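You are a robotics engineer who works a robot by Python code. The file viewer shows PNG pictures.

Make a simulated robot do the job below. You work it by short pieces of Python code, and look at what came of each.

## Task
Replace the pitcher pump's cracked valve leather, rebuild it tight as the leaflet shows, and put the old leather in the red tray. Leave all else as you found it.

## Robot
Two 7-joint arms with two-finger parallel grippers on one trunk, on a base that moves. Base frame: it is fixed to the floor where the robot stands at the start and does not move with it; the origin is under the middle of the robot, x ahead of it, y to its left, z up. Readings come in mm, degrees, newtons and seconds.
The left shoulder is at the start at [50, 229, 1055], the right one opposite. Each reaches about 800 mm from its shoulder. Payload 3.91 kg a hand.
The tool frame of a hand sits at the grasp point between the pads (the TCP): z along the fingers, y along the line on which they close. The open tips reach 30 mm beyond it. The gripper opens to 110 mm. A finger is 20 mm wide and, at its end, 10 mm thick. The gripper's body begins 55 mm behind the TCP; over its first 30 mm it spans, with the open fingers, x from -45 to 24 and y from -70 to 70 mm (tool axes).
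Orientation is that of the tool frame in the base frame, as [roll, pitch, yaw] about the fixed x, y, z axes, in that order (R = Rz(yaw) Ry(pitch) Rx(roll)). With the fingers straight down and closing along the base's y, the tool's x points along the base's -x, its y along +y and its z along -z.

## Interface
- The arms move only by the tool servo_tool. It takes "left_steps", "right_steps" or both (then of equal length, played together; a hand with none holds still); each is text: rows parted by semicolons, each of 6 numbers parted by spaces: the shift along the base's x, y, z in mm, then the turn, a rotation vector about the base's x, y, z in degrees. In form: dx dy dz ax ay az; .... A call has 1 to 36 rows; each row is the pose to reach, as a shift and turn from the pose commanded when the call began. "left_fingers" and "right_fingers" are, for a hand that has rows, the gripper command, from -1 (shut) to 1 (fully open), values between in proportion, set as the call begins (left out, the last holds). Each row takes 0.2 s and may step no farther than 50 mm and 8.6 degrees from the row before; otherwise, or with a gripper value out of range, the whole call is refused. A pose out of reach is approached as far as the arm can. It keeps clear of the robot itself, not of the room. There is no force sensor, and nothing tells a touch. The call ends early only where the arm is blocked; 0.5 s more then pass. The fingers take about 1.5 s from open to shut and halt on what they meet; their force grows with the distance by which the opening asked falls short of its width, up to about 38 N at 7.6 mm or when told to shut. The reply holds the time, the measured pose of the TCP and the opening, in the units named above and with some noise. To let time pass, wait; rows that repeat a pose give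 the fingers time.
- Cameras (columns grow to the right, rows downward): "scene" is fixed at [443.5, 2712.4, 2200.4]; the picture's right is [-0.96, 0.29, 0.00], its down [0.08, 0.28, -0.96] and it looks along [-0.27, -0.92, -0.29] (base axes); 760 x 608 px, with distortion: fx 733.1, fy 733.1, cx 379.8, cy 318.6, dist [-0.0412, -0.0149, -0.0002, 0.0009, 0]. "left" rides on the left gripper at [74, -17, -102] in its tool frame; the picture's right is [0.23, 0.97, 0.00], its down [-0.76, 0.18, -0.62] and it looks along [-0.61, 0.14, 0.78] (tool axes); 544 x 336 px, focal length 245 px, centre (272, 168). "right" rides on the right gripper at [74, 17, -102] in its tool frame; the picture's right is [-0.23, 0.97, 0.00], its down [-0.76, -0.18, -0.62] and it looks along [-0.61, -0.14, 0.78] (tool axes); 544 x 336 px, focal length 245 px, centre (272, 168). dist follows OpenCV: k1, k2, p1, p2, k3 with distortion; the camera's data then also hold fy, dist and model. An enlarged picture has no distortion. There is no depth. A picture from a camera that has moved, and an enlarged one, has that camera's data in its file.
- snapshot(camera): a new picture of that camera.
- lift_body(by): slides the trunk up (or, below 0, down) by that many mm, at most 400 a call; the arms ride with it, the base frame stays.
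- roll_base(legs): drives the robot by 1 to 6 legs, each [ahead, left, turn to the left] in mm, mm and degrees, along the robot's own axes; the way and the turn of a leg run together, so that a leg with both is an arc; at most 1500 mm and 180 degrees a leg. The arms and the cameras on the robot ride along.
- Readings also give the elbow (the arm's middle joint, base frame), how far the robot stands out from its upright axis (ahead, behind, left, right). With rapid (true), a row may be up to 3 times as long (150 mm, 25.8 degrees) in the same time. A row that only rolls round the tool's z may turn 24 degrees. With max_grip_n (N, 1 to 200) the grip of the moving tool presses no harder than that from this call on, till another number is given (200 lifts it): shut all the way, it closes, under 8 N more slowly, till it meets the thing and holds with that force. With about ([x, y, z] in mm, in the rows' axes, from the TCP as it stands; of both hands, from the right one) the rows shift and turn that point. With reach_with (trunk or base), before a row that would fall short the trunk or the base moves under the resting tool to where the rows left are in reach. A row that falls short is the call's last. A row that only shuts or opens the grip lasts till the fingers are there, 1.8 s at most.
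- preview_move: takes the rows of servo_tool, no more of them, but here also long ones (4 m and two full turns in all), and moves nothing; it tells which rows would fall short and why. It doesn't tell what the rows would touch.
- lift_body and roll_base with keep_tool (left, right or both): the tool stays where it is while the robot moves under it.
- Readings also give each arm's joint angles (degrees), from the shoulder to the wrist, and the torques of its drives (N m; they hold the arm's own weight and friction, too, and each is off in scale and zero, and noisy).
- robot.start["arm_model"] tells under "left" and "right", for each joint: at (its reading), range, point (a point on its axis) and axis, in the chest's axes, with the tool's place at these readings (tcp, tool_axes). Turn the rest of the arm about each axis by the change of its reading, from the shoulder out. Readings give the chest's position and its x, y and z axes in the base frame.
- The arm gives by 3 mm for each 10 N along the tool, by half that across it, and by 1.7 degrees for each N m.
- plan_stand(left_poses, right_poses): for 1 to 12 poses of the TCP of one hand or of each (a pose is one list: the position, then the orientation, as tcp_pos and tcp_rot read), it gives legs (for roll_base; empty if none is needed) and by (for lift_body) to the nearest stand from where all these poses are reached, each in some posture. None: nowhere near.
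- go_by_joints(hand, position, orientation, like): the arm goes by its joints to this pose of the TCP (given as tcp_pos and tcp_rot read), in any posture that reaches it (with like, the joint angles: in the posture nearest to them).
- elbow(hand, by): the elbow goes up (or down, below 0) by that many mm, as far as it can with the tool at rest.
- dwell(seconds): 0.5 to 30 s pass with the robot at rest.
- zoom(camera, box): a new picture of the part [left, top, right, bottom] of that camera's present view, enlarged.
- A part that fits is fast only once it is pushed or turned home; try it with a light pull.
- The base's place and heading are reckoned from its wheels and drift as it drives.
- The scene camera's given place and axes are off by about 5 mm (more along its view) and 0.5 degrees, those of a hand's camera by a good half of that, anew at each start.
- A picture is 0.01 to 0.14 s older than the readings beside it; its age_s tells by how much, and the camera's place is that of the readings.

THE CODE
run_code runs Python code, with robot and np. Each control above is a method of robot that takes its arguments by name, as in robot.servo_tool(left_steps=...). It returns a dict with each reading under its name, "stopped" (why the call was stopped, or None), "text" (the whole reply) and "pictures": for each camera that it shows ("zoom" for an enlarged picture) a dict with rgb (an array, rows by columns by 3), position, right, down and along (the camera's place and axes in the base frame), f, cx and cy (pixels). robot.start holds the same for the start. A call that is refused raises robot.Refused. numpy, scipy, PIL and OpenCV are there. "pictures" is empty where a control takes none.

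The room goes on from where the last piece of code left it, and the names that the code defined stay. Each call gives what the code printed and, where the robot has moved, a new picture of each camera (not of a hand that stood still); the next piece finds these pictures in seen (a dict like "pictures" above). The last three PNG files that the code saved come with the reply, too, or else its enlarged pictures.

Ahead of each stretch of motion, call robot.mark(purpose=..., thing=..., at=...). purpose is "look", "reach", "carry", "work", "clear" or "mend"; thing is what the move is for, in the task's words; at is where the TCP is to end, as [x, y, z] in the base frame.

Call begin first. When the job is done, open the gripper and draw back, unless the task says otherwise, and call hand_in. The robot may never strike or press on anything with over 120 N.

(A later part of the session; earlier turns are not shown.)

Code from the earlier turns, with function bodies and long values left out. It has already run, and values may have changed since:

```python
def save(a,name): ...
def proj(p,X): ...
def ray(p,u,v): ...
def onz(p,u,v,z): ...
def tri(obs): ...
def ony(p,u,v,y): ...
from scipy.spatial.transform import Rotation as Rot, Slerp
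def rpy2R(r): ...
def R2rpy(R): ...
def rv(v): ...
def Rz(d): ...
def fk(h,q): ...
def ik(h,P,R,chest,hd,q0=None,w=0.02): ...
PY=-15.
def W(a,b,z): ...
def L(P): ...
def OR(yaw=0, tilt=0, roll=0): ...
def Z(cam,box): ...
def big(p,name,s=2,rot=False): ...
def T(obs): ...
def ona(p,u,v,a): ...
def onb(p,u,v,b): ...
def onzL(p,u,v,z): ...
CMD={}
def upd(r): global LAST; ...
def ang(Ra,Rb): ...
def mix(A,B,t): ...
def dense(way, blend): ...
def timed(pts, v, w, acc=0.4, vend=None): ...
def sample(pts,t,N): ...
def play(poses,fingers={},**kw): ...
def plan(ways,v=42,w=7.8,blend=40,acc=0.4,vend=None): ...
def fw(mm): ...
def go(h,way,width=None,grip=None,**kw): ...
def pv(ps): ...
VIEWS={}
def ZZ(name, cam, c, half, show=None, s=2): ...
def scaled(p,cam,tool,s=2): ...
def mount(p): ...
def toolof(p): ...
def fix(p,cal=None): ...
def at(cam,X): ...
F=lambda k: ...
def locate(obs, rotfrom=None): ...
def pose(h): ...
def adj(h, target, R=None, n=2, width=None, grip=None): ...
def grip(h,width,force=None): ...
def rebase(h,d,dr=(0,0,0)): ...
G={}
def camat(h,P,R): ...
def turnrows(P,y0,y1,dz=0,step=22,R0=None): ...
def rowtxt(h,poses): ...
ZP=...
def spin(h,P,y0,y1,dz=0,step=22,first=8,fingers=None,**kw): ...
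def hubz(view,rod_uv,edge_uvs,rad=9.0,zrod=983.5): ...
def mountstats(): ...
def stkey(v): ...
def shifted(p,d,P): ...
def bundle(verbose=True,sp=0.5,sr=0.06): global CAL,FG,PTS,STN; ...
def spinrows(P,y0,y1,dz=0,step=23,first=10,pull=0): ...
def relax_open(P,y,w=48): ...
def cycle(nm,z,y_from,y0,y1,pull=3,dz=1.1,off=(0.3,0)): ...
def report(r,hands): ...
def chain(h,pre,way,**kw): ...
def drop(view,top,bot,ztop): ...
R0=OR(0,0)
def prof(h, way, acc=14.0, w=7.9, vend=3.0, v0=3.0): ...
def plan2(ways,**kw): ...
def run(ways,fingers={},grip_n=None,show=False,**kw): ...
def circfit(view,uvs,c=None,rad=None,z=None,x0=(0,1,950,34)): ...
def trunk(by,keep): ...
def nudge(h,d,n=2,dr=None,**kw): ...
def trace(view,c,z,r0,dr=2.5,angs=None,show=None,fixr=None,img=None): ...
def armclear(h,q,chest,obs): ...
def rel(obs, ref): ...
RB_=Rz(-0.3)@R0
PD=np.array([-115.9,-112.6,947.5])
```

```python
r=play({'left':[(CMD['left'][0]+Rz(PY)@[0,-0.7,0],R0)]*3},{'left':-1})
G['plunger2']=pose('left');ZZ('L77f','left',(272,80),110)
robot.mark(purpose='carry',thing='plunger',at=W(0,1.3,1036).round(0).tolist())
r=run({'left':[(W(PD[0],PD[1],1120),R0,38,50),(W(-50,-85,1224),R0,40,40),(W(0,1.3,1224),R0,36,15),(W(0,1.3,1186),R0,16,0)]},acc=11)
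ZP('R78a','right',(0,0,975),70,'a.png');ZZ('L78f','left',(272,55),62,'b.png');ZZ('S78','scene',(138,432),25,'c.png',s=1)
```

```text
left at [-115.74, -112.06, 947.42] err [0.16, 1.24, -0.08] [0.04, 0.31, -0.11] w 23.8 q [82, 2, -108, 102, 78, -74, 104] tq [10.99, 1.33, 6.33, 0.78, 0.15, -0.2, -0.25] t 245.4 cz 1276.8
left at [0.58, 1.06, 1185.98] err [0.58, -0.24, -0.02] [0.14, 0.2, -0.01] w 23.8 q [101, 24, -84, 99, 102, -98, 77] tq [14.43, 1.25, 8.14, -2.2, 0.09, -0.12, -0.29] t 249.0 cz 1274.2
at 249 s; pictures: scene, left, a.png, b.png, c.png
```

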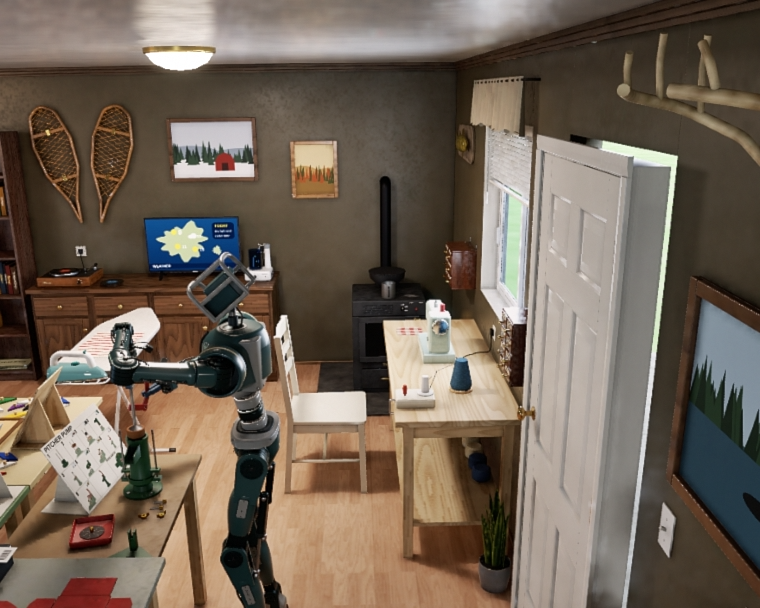

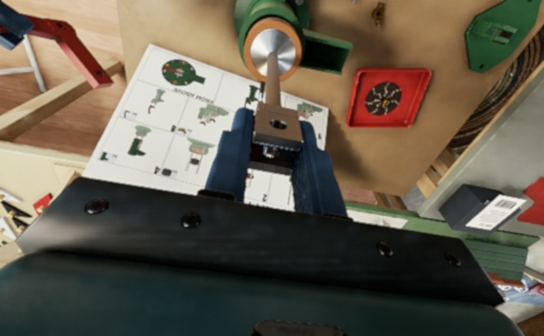

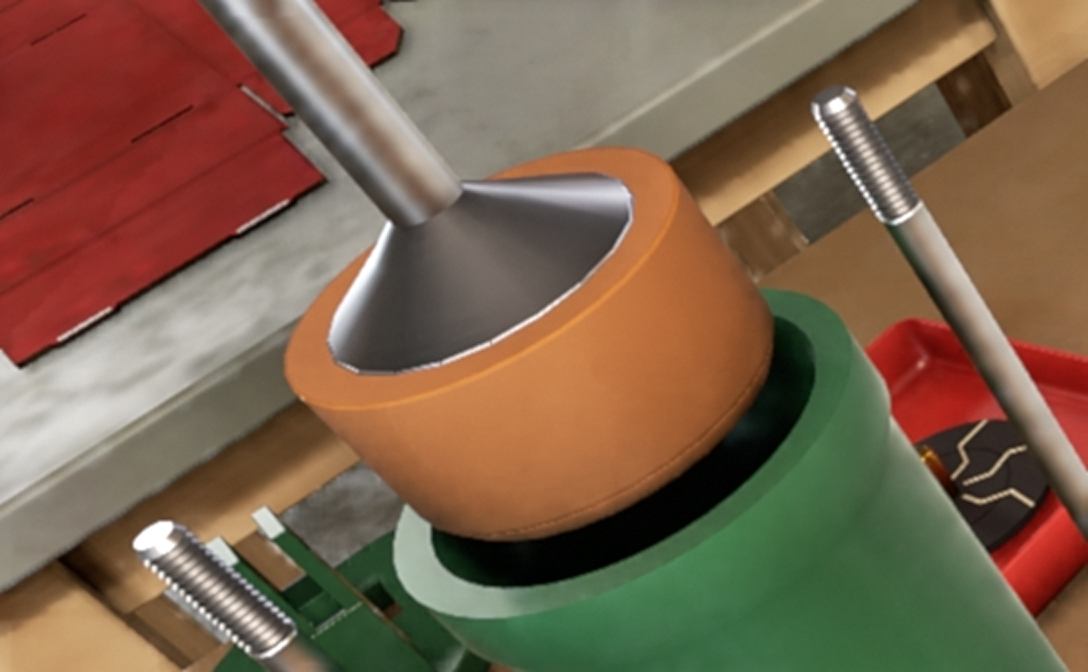

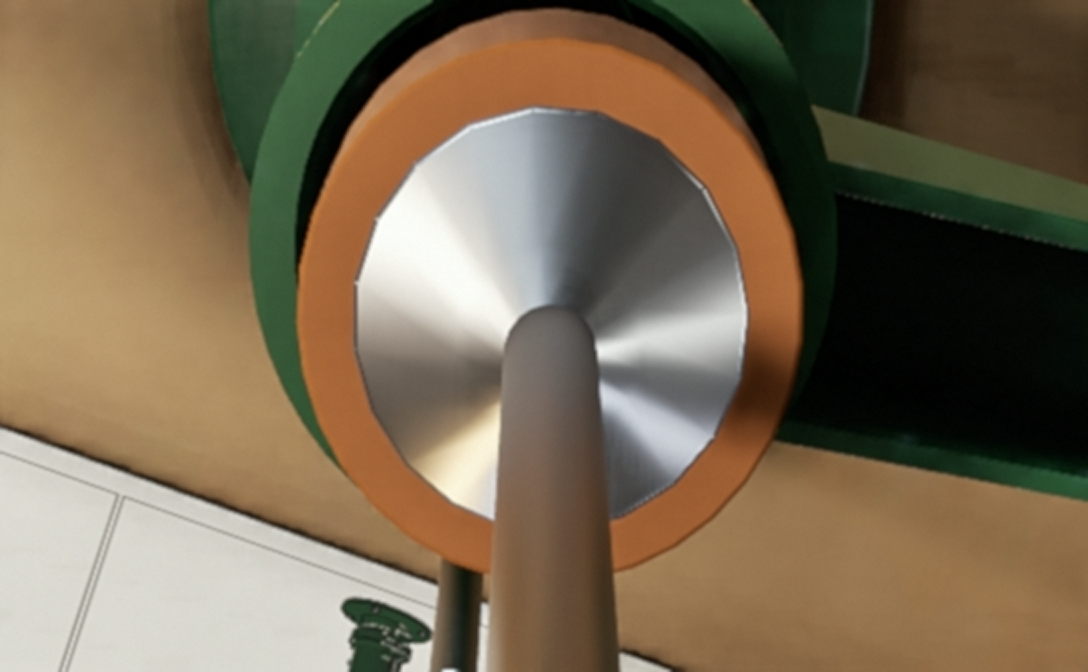

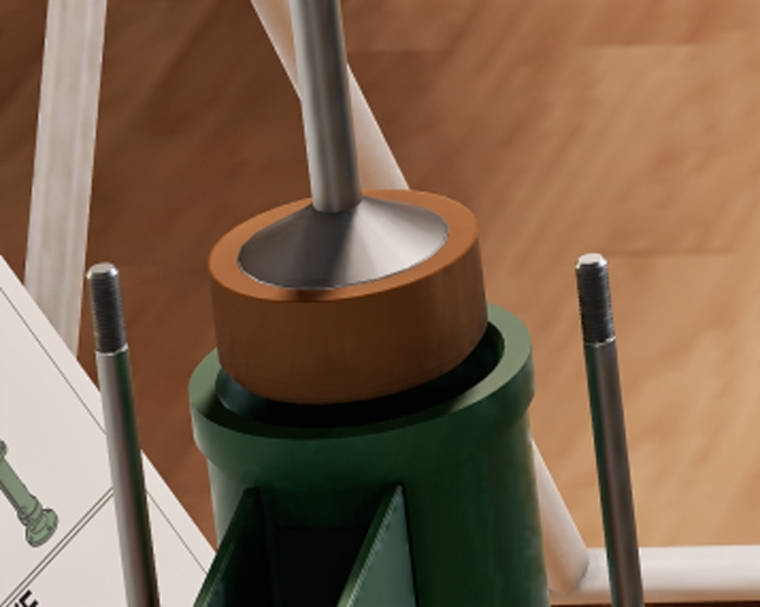

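```python
import inspect
print({h:(L(CMD[h][0]).round(2)) for h in CMD})
print(G.keys())
```

```text
{'left': array([  -0. ,    1.3, 1186. ]), 'right': array([  15., -265., 1025.])}
dict_keys(['pin1', 'pin1_down', 'pin2', 'pin2_down', 'handle', 'handle_cmd', 'handle_up', 'nutN', 'nutN_down', 'nutF', 'nutF_down', 'cap', 'cap_cmd', 'cap_down', 'cap_down_cmd', 'plunger', 'plunger_cmd', 'plunger_up', 'plunger_down', 'plunger_down2', 'plunger_down_cmd', 'barrel', 'barrel_cmd', 'barrel_up', 'barrel_down', 'barrel_down2', 'barrel_down_cmd', 'weight', 'weight_down', 'oldleather', 'newleather', 'weight2', 'barrel2', 'plunger2'])
at 249 s; pictures: none, as the robot has not moved
```

```python
ZP('R80a','right',(0,0,975),60,'a.png')
ZZ('S80','scene',(138,432),40,'b.png',1)
save(robot.snapshot(camera='left')['pictures']['left']['rgb'],'c.png')
print(L(pose('left')[0]))
```

```text
[   0.6    1.1 1186. ]
at 249 s; pictures: a.png, b.png, c.png
```

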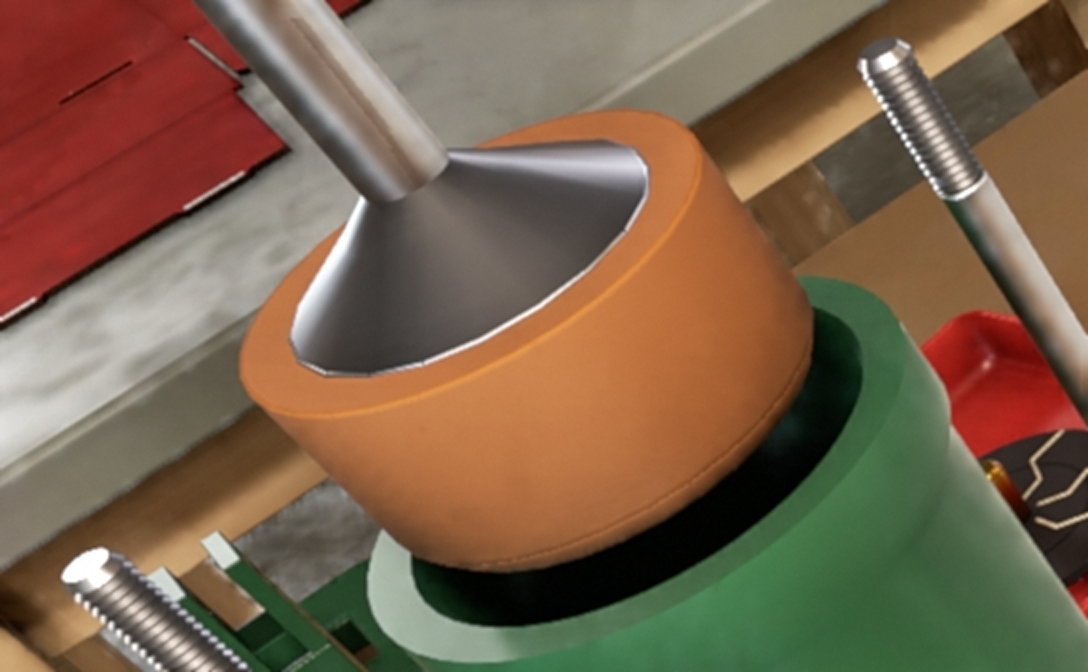

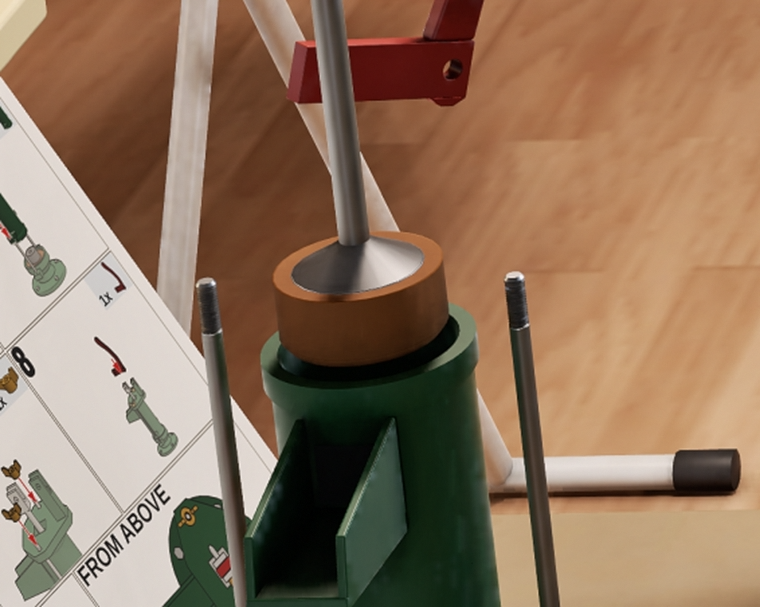

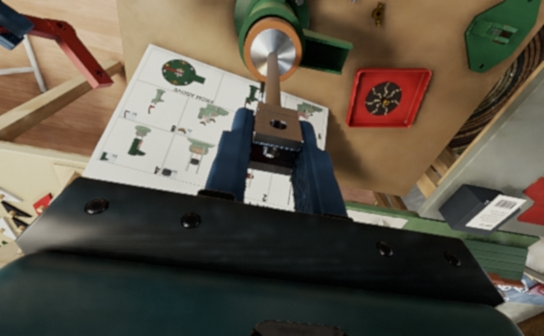

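```python
robot.mark(purpose='carry',thing='plunger',at=W(0.3,1.4,1036).round(0).tolist())
r=play({'left':[(W(0,1.3,z),R0) for z in (1183,1180,1177,1173,1168,1162)]})
ZP('R81a','right',(0,0,965),60,'a.png')
ZZ('S81','scene',(138,432),40,'b.png',1)
```

```text
left at [0.29, 2.39, 1161.93] err [0.29, 1.09, -0.07] [0.15, 0.17, 0.04] w 23.8 q [98, 24, -86, 101, 99, -96, 78] tq [14.36, 1.63, 8.05, -1.63, 0.12, -0.09, -0.26] t 250.6 cz 1276.4
at 251 s; pictures: scene, left, a.png, b.png
```

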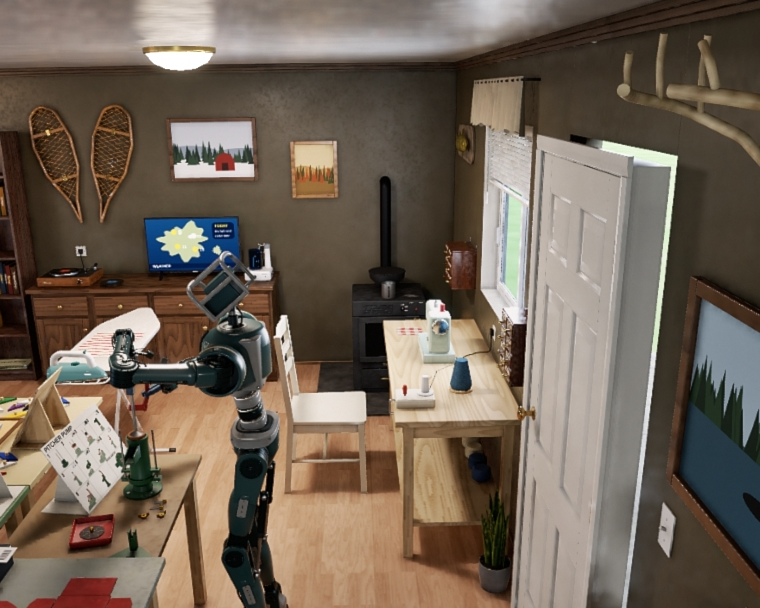

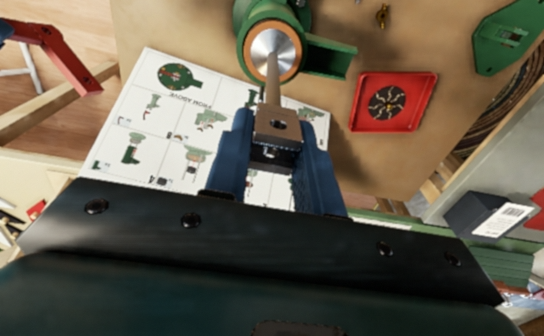

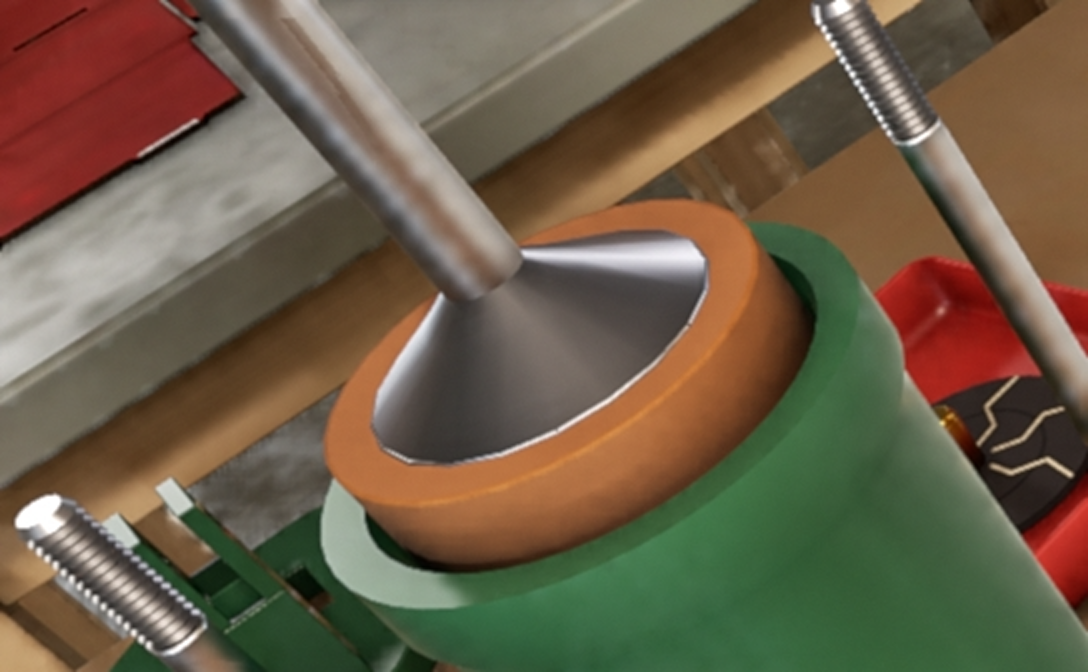

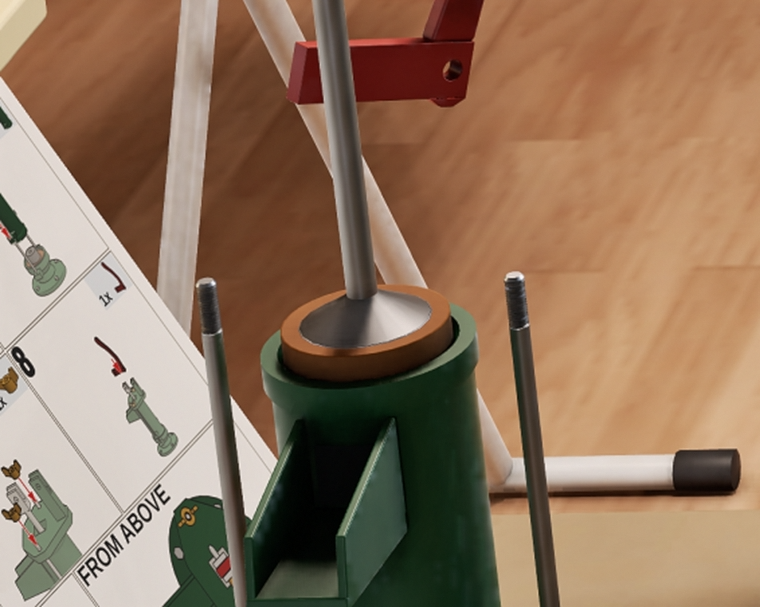

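```python
print(L(G['plunger'][0]),L(G['plunger_cmd'][0]))
r=run({'left':[(W(0.2,1.3,1035.5),R0,20,0)]},acc=6,v0=5,vend=3,show=True)
ZP('R82a','right',(0,0,1000),70,'a.png')
ZZ('S82','scene',(138,420),40,'b.png',1)
```

```text
[   0.8    1.6 1036. ] [   0.3    1.3 1037.5]
left [[0, 1, 1156], [0, 1, 1146], [0, 1, 1130], [0, 1, 1112], [0, 1, 1093], [0, 1, 1074], [0, 1, 1057], [0, 1, 1045], [0, 1, 1038], [0, 1, 1036]]
left at [-0.99, 1.72, 1037.58] err [-1.19, 0.42, 2.08] [0.21, 0.3, -0.03] w 23.8 q [88, 24, -96, 102, 87, -84, 78] tq [14.53, 0.86, 8.29, -0.54, 0.14, -0.02, -0.26] t 252.9 cz 1271.6
at 253 s; pictures: scene, left, a.png, b.png
```

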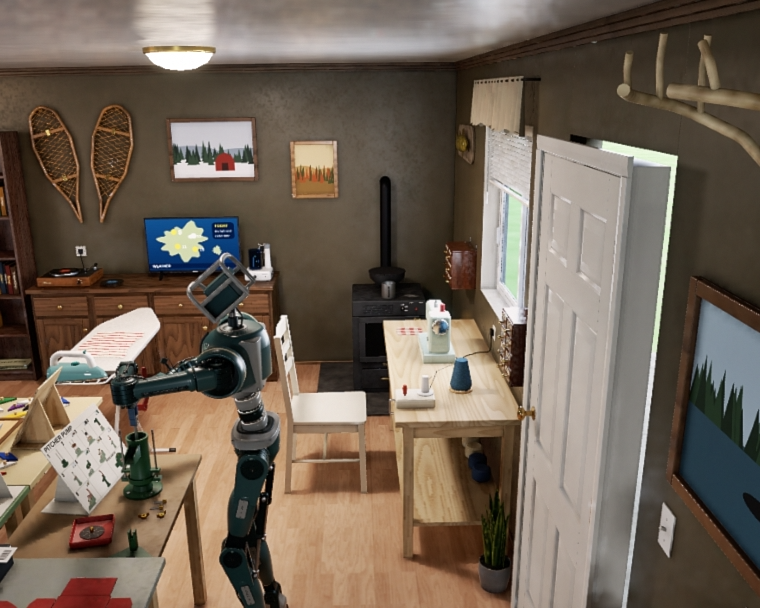

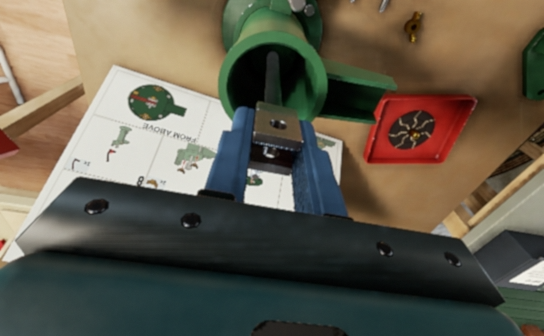

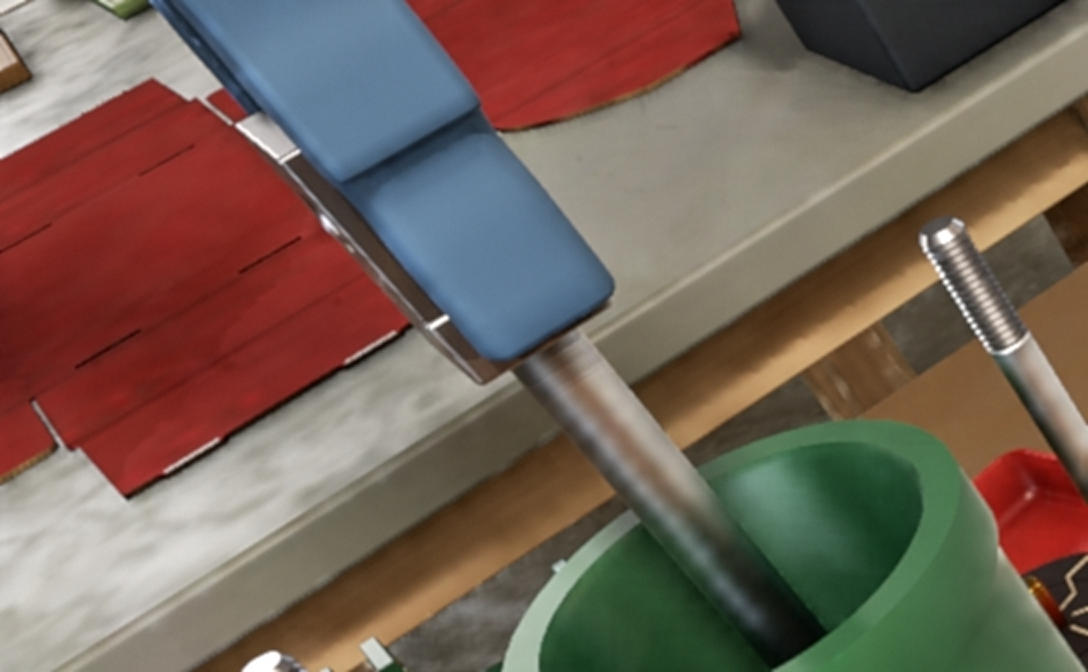

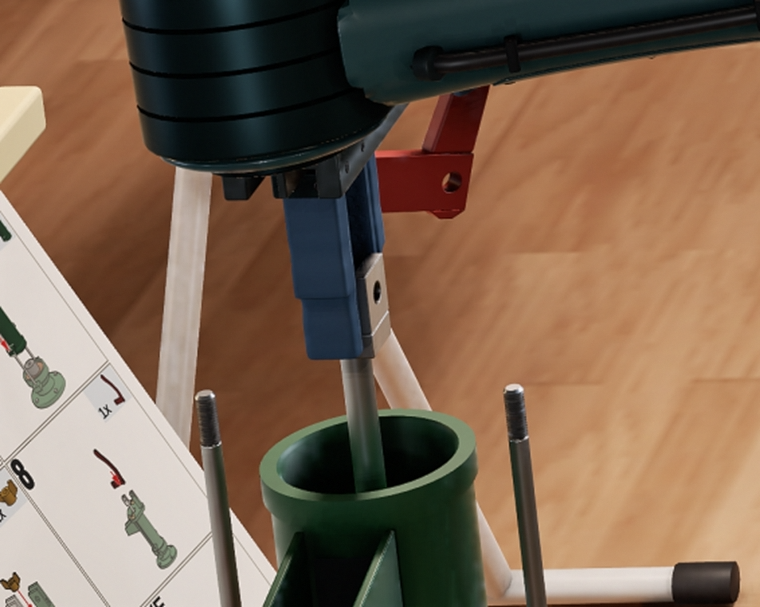

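```python
robot.mark(purpose='work',thing='plunger',at=W(0.3,1.4,1035).round(0).tolist())
r=play({'left':[(W(0.7,1.3,1033),R0)]})
print(list(VIEWS.keys()))
```

```text
left at [-0.77, 1.63, 1037.6] err [-1.47, 0.33, 4.6] [0.23, 0.37, -0.04] w 23.8 q [88, 24, -96, 102, 87, -84, 78] tq [11.88, 0.91, 6.55, -0.9, -0.13, 0.12, -0.28] t 253.4 cz 1271.7
['L2a', 'L2b', 'R2a', 'L2f', 'R2f', 'R2g', 'R1a', 'R1c', 'L1b', 'L1a', 'ZL', 'ZR', 'ZR2', 'L0', 'L2l', 'R2l', 'L2t', 'R3a', 'L3f', 'L3g', 'L3h', 'R4a', 'L4f', 'R5a', 'L5f', 'L6f', 'S6', 'L7f', 'S7', 'R8a', 'L8f', 'L8h', 'L8g', 'R9a', 'L9f', 'L10f', 'R10f', 'R11f', 'L11f', 'S11', 'S12', 'R13a', 'L13f', 'L13g', 'L13h', 'R13b', 'R13c', 'L14f', 'R15a', 'L15f', 'L16f', 'L16g', 'L17f', 'L18f', 'R19a', 'L19f', 'R20a', 'L20f', 'R21a', 'L21f', 'R22a', 'L22f', 'R23a', 'L23f', 'L24f', 'S24', 'L25f', 'R26a', 'L26f', 'R27a', 'L27f', 'L28f', 'R29a', 'L29f', 'L30f', 'R31a', 'L31f', 'L32f', 'S32', 'L33f', 'R34a', 'L34f', 'L35g', 'L35f', 'R35a', 'R36a', 'L36f', 'S36', 'L37f', 'S37', 'L38f', 'R39a', 'L39f', 'L39g', 'R39b', 'L40f', 'R41a', 'L41f', 'S41', 'L42f', 'S42', 'L43f', 'R44a', 'L44f', 'L45f', 'L45g', 'R45a', 'S45', 'R46a', 'L46f', 'S46', 'R47a', 'L47f', 'S47', 'L47g', 'L48f', 'S48', 'L49f', 'R49a', 'S49', 'L50f', 'L51f', 'R51a', 'L52f', 'L53f', 'R53a', 'S53', 'L54f', 'L55f', 'R55a', 'L56f', 'R57a', 'L57f', 'L57n', 'L57s', 'L57w', 'L58f', 'S58', 'S59', 'L60f', 'S60', 'L61f', 'L62f', 'R62a', 'L63f', 'R63a', 'L64f', 'R64a', 'L65w', 'R65a', 'L65s', 'L66w', 'L67f', 'R67a', 'L68f', 'R68a', 'L69f', 'R69a', 'L70f', 'R71a', 'L71f', 'S71', 'L71g', 'R72a', 'S72', 'R73a', 'S73', 'S74', 'R74a', 'S75', 'L75f', 'L76f', 'L77f', 'R78a', 'L78f', 'S78', 'R80a', 'S80', 'R81a', 'S81', 'R82a', 'S82']
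at 253 s; pictures: scene
```

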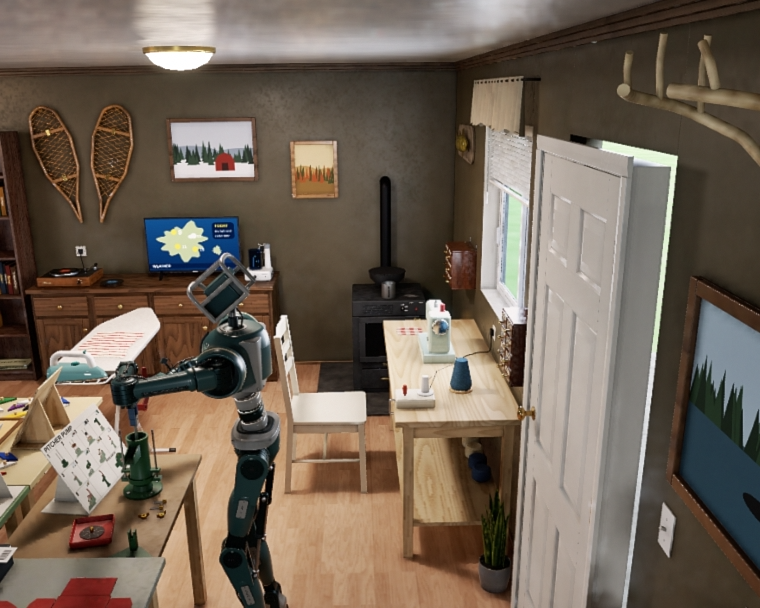

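```python
for k in ('plunger','plunger_down','plunger_down2','plunger2'): print(k,L(G[k][0]).round(2))
from PIL import Image
for n in ('R39a','R39b','L39f','L39g','L40f','R41a','S41','S37'): 
    v=VIEWS[n];print(n,v['rgb'].shape,v['f'],v['cx'],v['cy'],L(np.array(v['position'])).round(1))
save(VIEWS['R39a']['rgb'],'a.png');save(VIEWS['R39b']['rgb'],'b.png')
ZP('R83a','right',(0,0,1000),70,'c.png')
v=VIEWS['R83a'];print(v['f'],v['cx'],v['cy'],L(np.array(v['position'])).round(1))
```

```text
plunger [   0.8    1.6 1036. ]
plunger_down [-115.5 -113.   948.2]
plunger_down2 [-116.5 -111.7  946.3]
plunger2 [-115.7 -112.1  947.4]
R39a (672, 1088, 3) 1768.2 1736.2 1011.6 [ -28.2 -338.3 1120.8]
R39b (672, 1088, 3) 1021.4 1003.2 455.0 [ -28.2 -338.3 1120.8]
L39f (672, 1088, 3) 1209.2 553.8 597.8 [ -72.7  -15.2 1139.8]
L39g (672, 1088, 3) 1479.2 556.0 786.4 [ -72.7  -15.2 1139.8]
L40f (672, 1088, 3) 1209.2 553.8 597.8 [ -72.6  -15.5 1139.5]
R41a (672, 1088, 3) 1331.2 1360.0 746.8 [ -28.  -338.3 1120.5]
S41 (607, 760, 3) 6059.0 2392.9 -474.6 [-873.7 2542.5 2200.4]
S37 (607, 760, 3) 7678.5 2921.0 -2168.5 [-873.7 2542.5 2200.4]
1890.2 1779.8 1011.8 [ -28.  -339.4 1119.1]
at 253 s; pictures: a.png, b.png, c.png
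```

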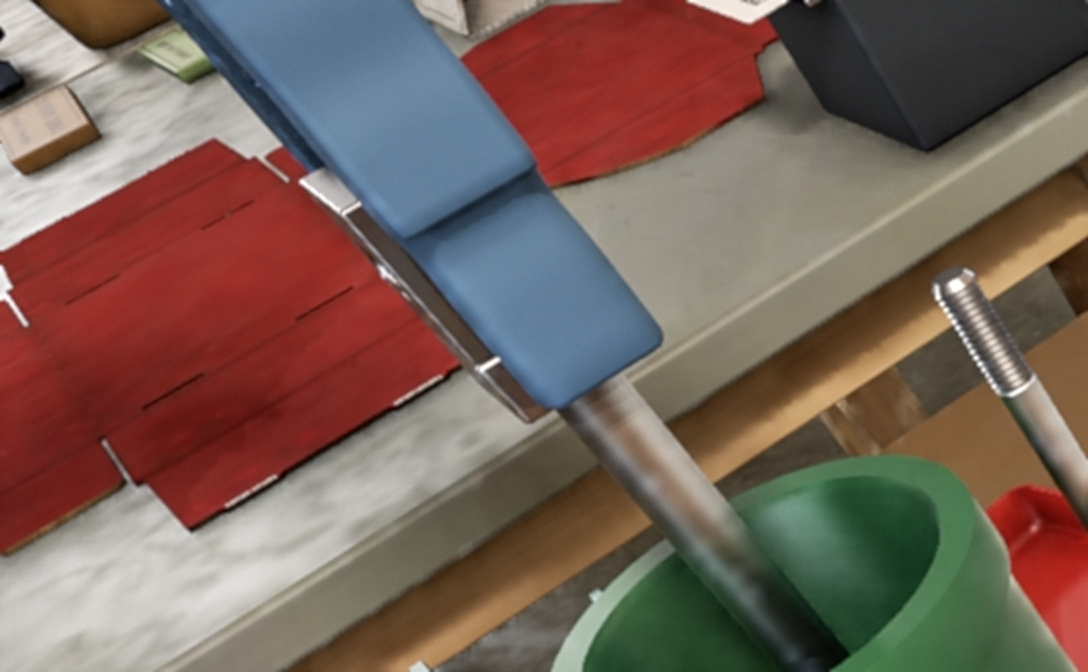

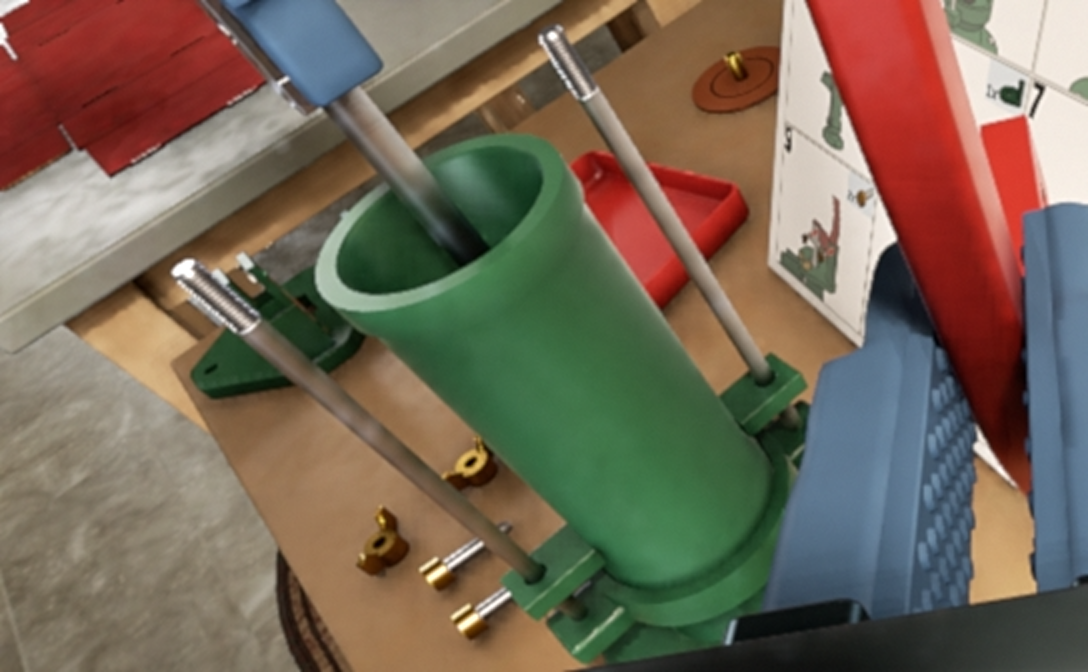

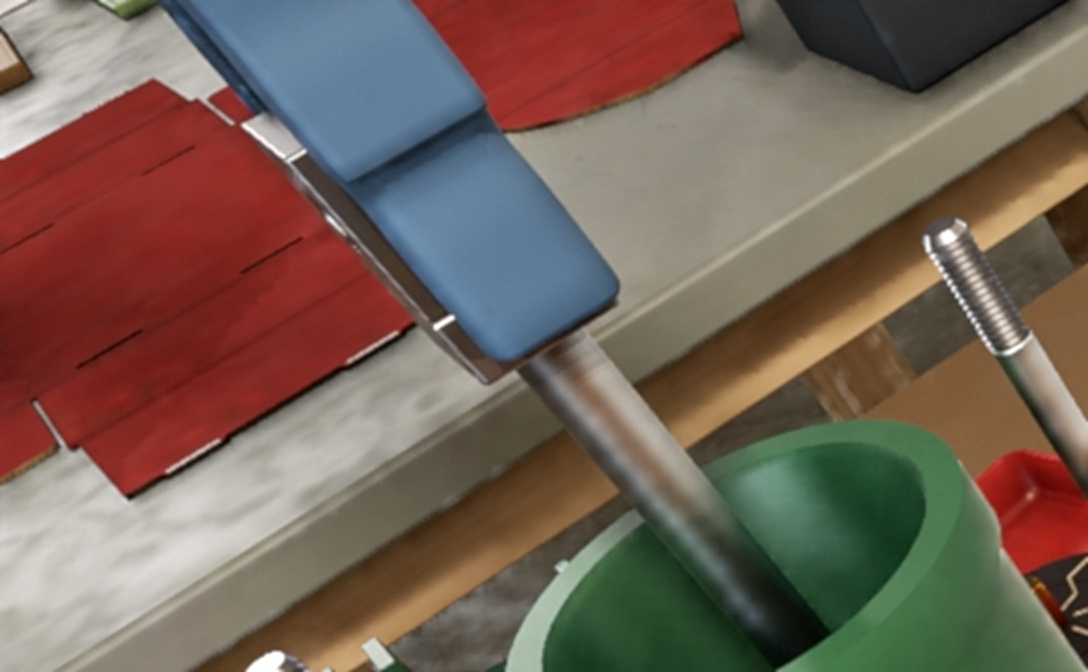

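```python
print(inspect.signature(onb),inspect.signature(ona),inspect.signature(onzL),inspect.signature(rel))
print(onb('R39a',(341,212),-10.7),onb('R83a',(286,160),-10.7))
print(onb('R39a',(531,421),-10.7),onb('R83a',(487,383),-10.7))
print(onb('R39a',(955,277),1.2),onb('R83a',(946,226),1.2))
```

```text
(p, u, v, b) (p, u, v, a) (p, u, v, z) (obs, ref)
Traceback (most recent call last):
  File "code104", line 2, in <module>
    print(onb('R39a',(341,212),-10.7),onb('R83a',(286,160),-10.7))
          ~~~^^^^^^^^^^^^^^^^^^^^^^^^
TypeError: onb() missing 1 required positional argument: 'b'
at 253 s; pictures: none, as the robot has not moved
```

```python
for (u1,u2,b) in (((341,212),(286,160),-10.7),((531,421),(487,383),-10.7),((955,277),(946,226),1.2)):
    print(onb(F('R39a'),*u1,b),onb(F('R83a'),*u2,b))
```

```text
[ -11.6  -10.7 1039.5] [ -12.   -10.7 1037.5]
[ -11.   -10.7 1004.4] [ -11.7  -10.7 1002.4]
[ 62.3   1.2 983.6] [ 62.7   1.2 981.6]
at 253 s; pictures: none, as the robot has not moved
```

```python
for k in ('cap','cap_cmd','cap_down','cap_down_cmd'): print(k,L(G[k][0]).round(2), (Rz(PY).T@np.degrees(Rot.from_matrix(G[k][1]@R0.T).as_rotvec())).round(2))
for n in ('L35f','L35g','L36f','L37f','L38f'):
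    v=VIEWS[n];print(n,v['f'],v['cx'],v['cy'],L(toolof(v)[0]).round(1) if v['cam']!='scene' else '')
save(VIEWS['L38f']['rgb'],'a.png');save(VIEWS['L36f']['rgb'],'b.png');save(VIEWS['R36a']['rgb'],'c.png')
```

```text
cap [  -1.2  -58.8 1021. ] [0.1 0.1 0. ]
cap_cmd [   0.6  -58.7 1022. ] [0. 0. 0.]
cap_down [-84.1 407.6 788.4] [0.1 0.  0. ]
cap_down_cmd [-85.  408.  787.4] [0. 0. 0.]
L35f 1209.2 306.8 415.0 [  -1.2  -58.8 1020.9]
L35g 2936.6 -1016.0 1884.0 [  -1.2  -58.8 1020.9]
L36f 1210.2 301.6 462.2 [   0.6  -59.7 1059.1]
L37f 1024.0 301.2 620.6 [-84.3 407.4 788.9]
L38f 1024.0 301.2 620.6 [-84.1 407.7 788.4]
at 253 s; pictures: a.png, b.png, c.png
```

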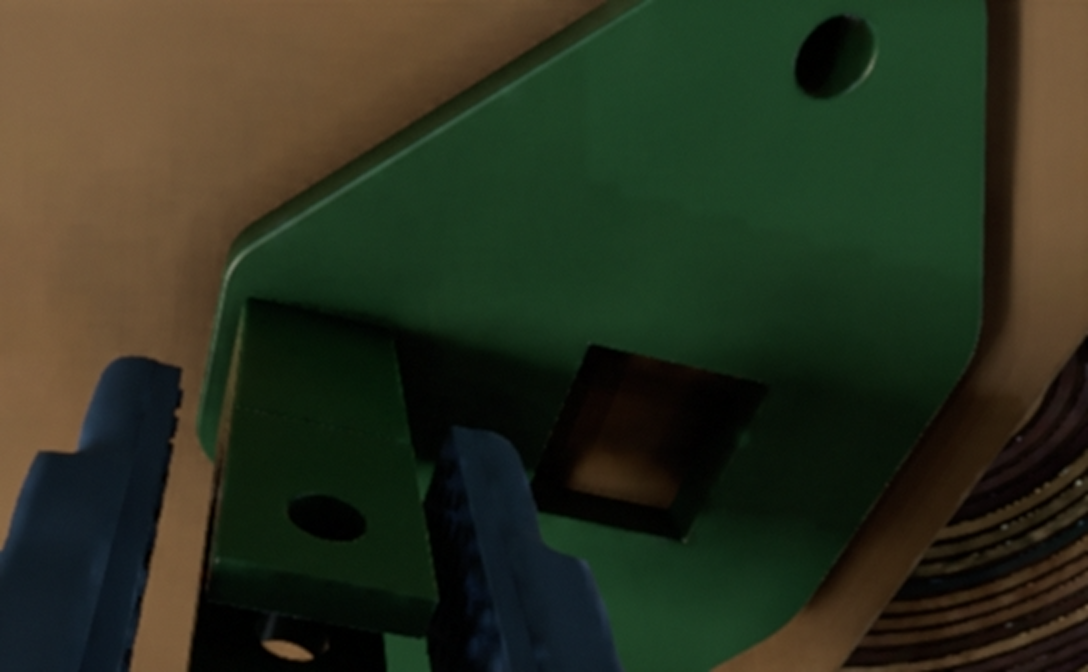

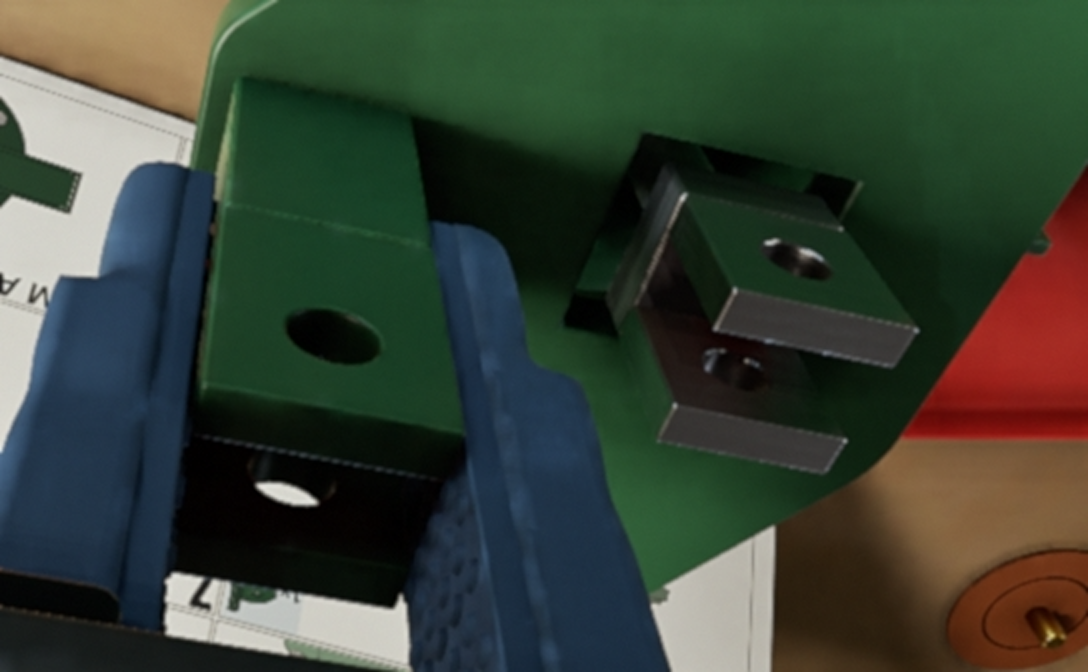

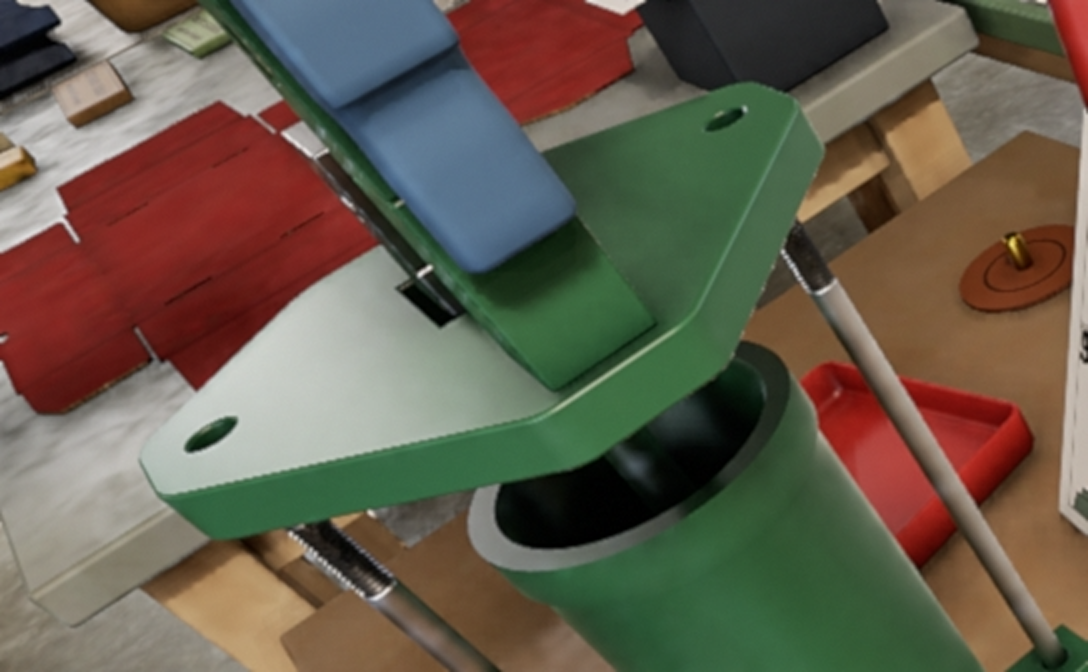

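```python
robot.mark(purpose='clear',thing='plunger',at=W(-5,30,1085).round(0).tolist())
r=play({'left':[(W(0.2,1.4,1037),R0)]*2},{'left':fw(37)})
robot.mark(purpose='reach',thing='cap',at=W(-84.1,407.6,788.4).round(0).tolist())
r=run({'left':[(W(0,1.4,1092),R0,25,20),(W(-45,200,1075),R0,48,100),(W(-84.3,407.7,900),R0,48,60),(W(-84.3,407.7,789),R0,25,0)]},acc=10,v0=8,vend=4,show=True)
if r:
    ZZ('L84f','left',(327,125),65,None)
    print(VIEWS['L38f']['f'],VIEWS['L38f']['cx'],VIEWS['L38f']['cy'],VIEWS['L84f']['f'],VIEWS['L84f']['cx'],VIEWS['L84f']['cy'])
    save(VIEWS['L84f']['rgb'],'a.png')
```

```text
left at [-0.48, 2.03, 1037.4] err [-0.68, 0.63, 0.4] [0.17, 0.2, 0.03] w 37.0 q [88, 24, -95, 102, 87, -84, 78] tq [13.2, 1.97, 6.84, -0.42, 0.05, 0.0, -0.22] t 254.1 cz 1271.6
left [[0, 1, 1049], [0, 1, 1071], [-1, 7, 1087], [-5, 23, 1090], [-11, 49, 1088], [-19, 85, 1085], [-29, 130, 1080], [-39, 175, 1069], [-48, 218, 1050], [-56, 258, 1025], [-63, 294, 996], [-70, 330, 965], [-76, 366, 935], [-82, 394, 900], [-84, 406, 865], [-84, 408, 837], [-84, 408, 813], [-84, 408, 796], [-84, 408, 789]]
left at [-84.43, 408.72, 790.11] err [-0.13, 1.02, 1.11] [0.03, 0.23, 0.03] w 37.0 q [62, 71, -113, 87, 80, -41, 24] tq [6.59, 6.2, 4.45, -0.12, -0.04, -0.01, -0.18] t 258.4 cz 1272.0
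1024.0 301.2 620.6 2048.0 83.6 695.8
at 258 s; pictures: scene, left, a.png
```

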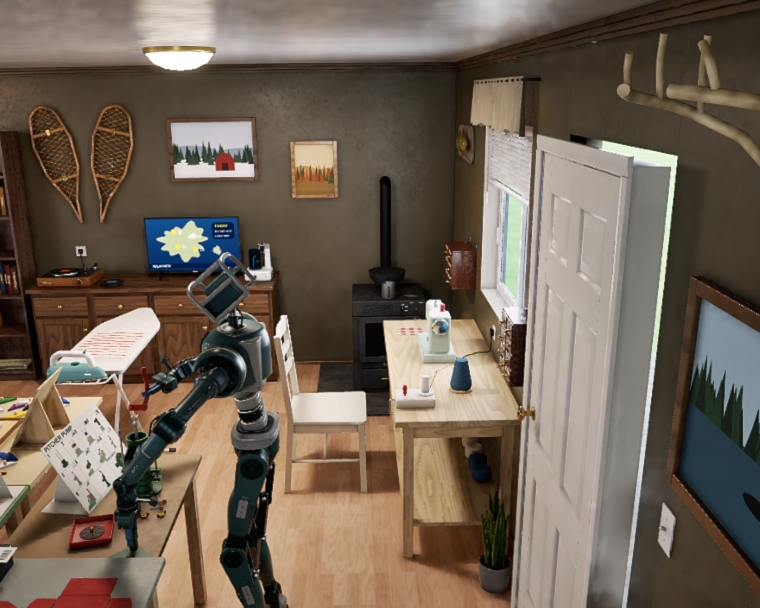

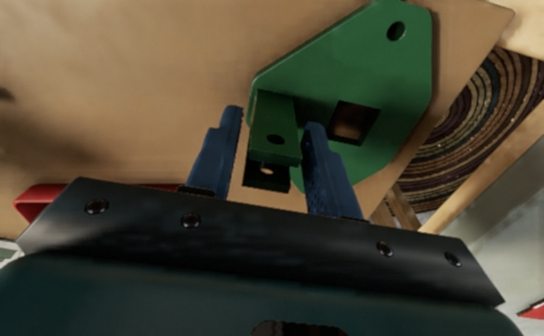

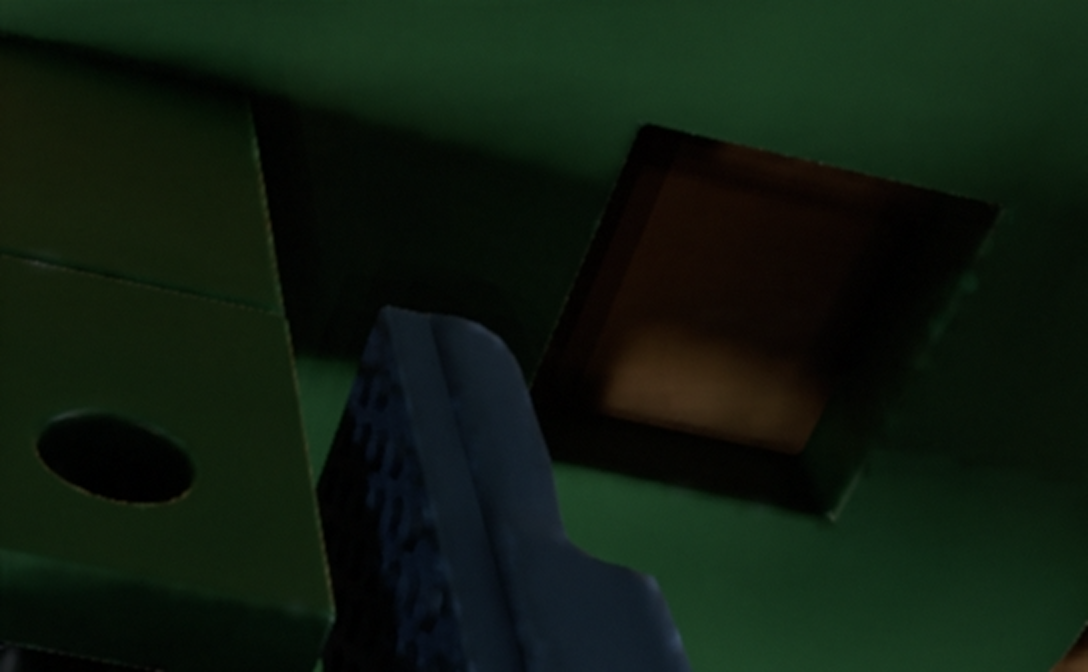

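```python
r=play({'left':[(W(-84.1,407.0,787.6),R0)]*3},{'left':-1})
ZZ('L85f','left',(330,82),130,'a.png')
print(VIEWS['L85f']['f'],VIEWS['L85f']['cx'],VIEWS['L85f']['cy'])
save(VIEWS['L37f']['rgb'],'b.png')
ZP('R85a','right',(0,0,1000),70,'c.png')
```

```text
left at [-83.62, 408.34, 787.35] err [0.48, 1.34, -0.25] [0.11, 0.14, -0.02] w 23.9 q [62, 70, -113, 87, 80, -41, 24] tq [6.89, 6.3, 4.27, 0.25, 0.12, 0.05, -0.24] t 259.0 cz 1272.0
1024.0 301.2 695.8
at 259 s; pictures: scene, left, a.png, b.png, c.png
```

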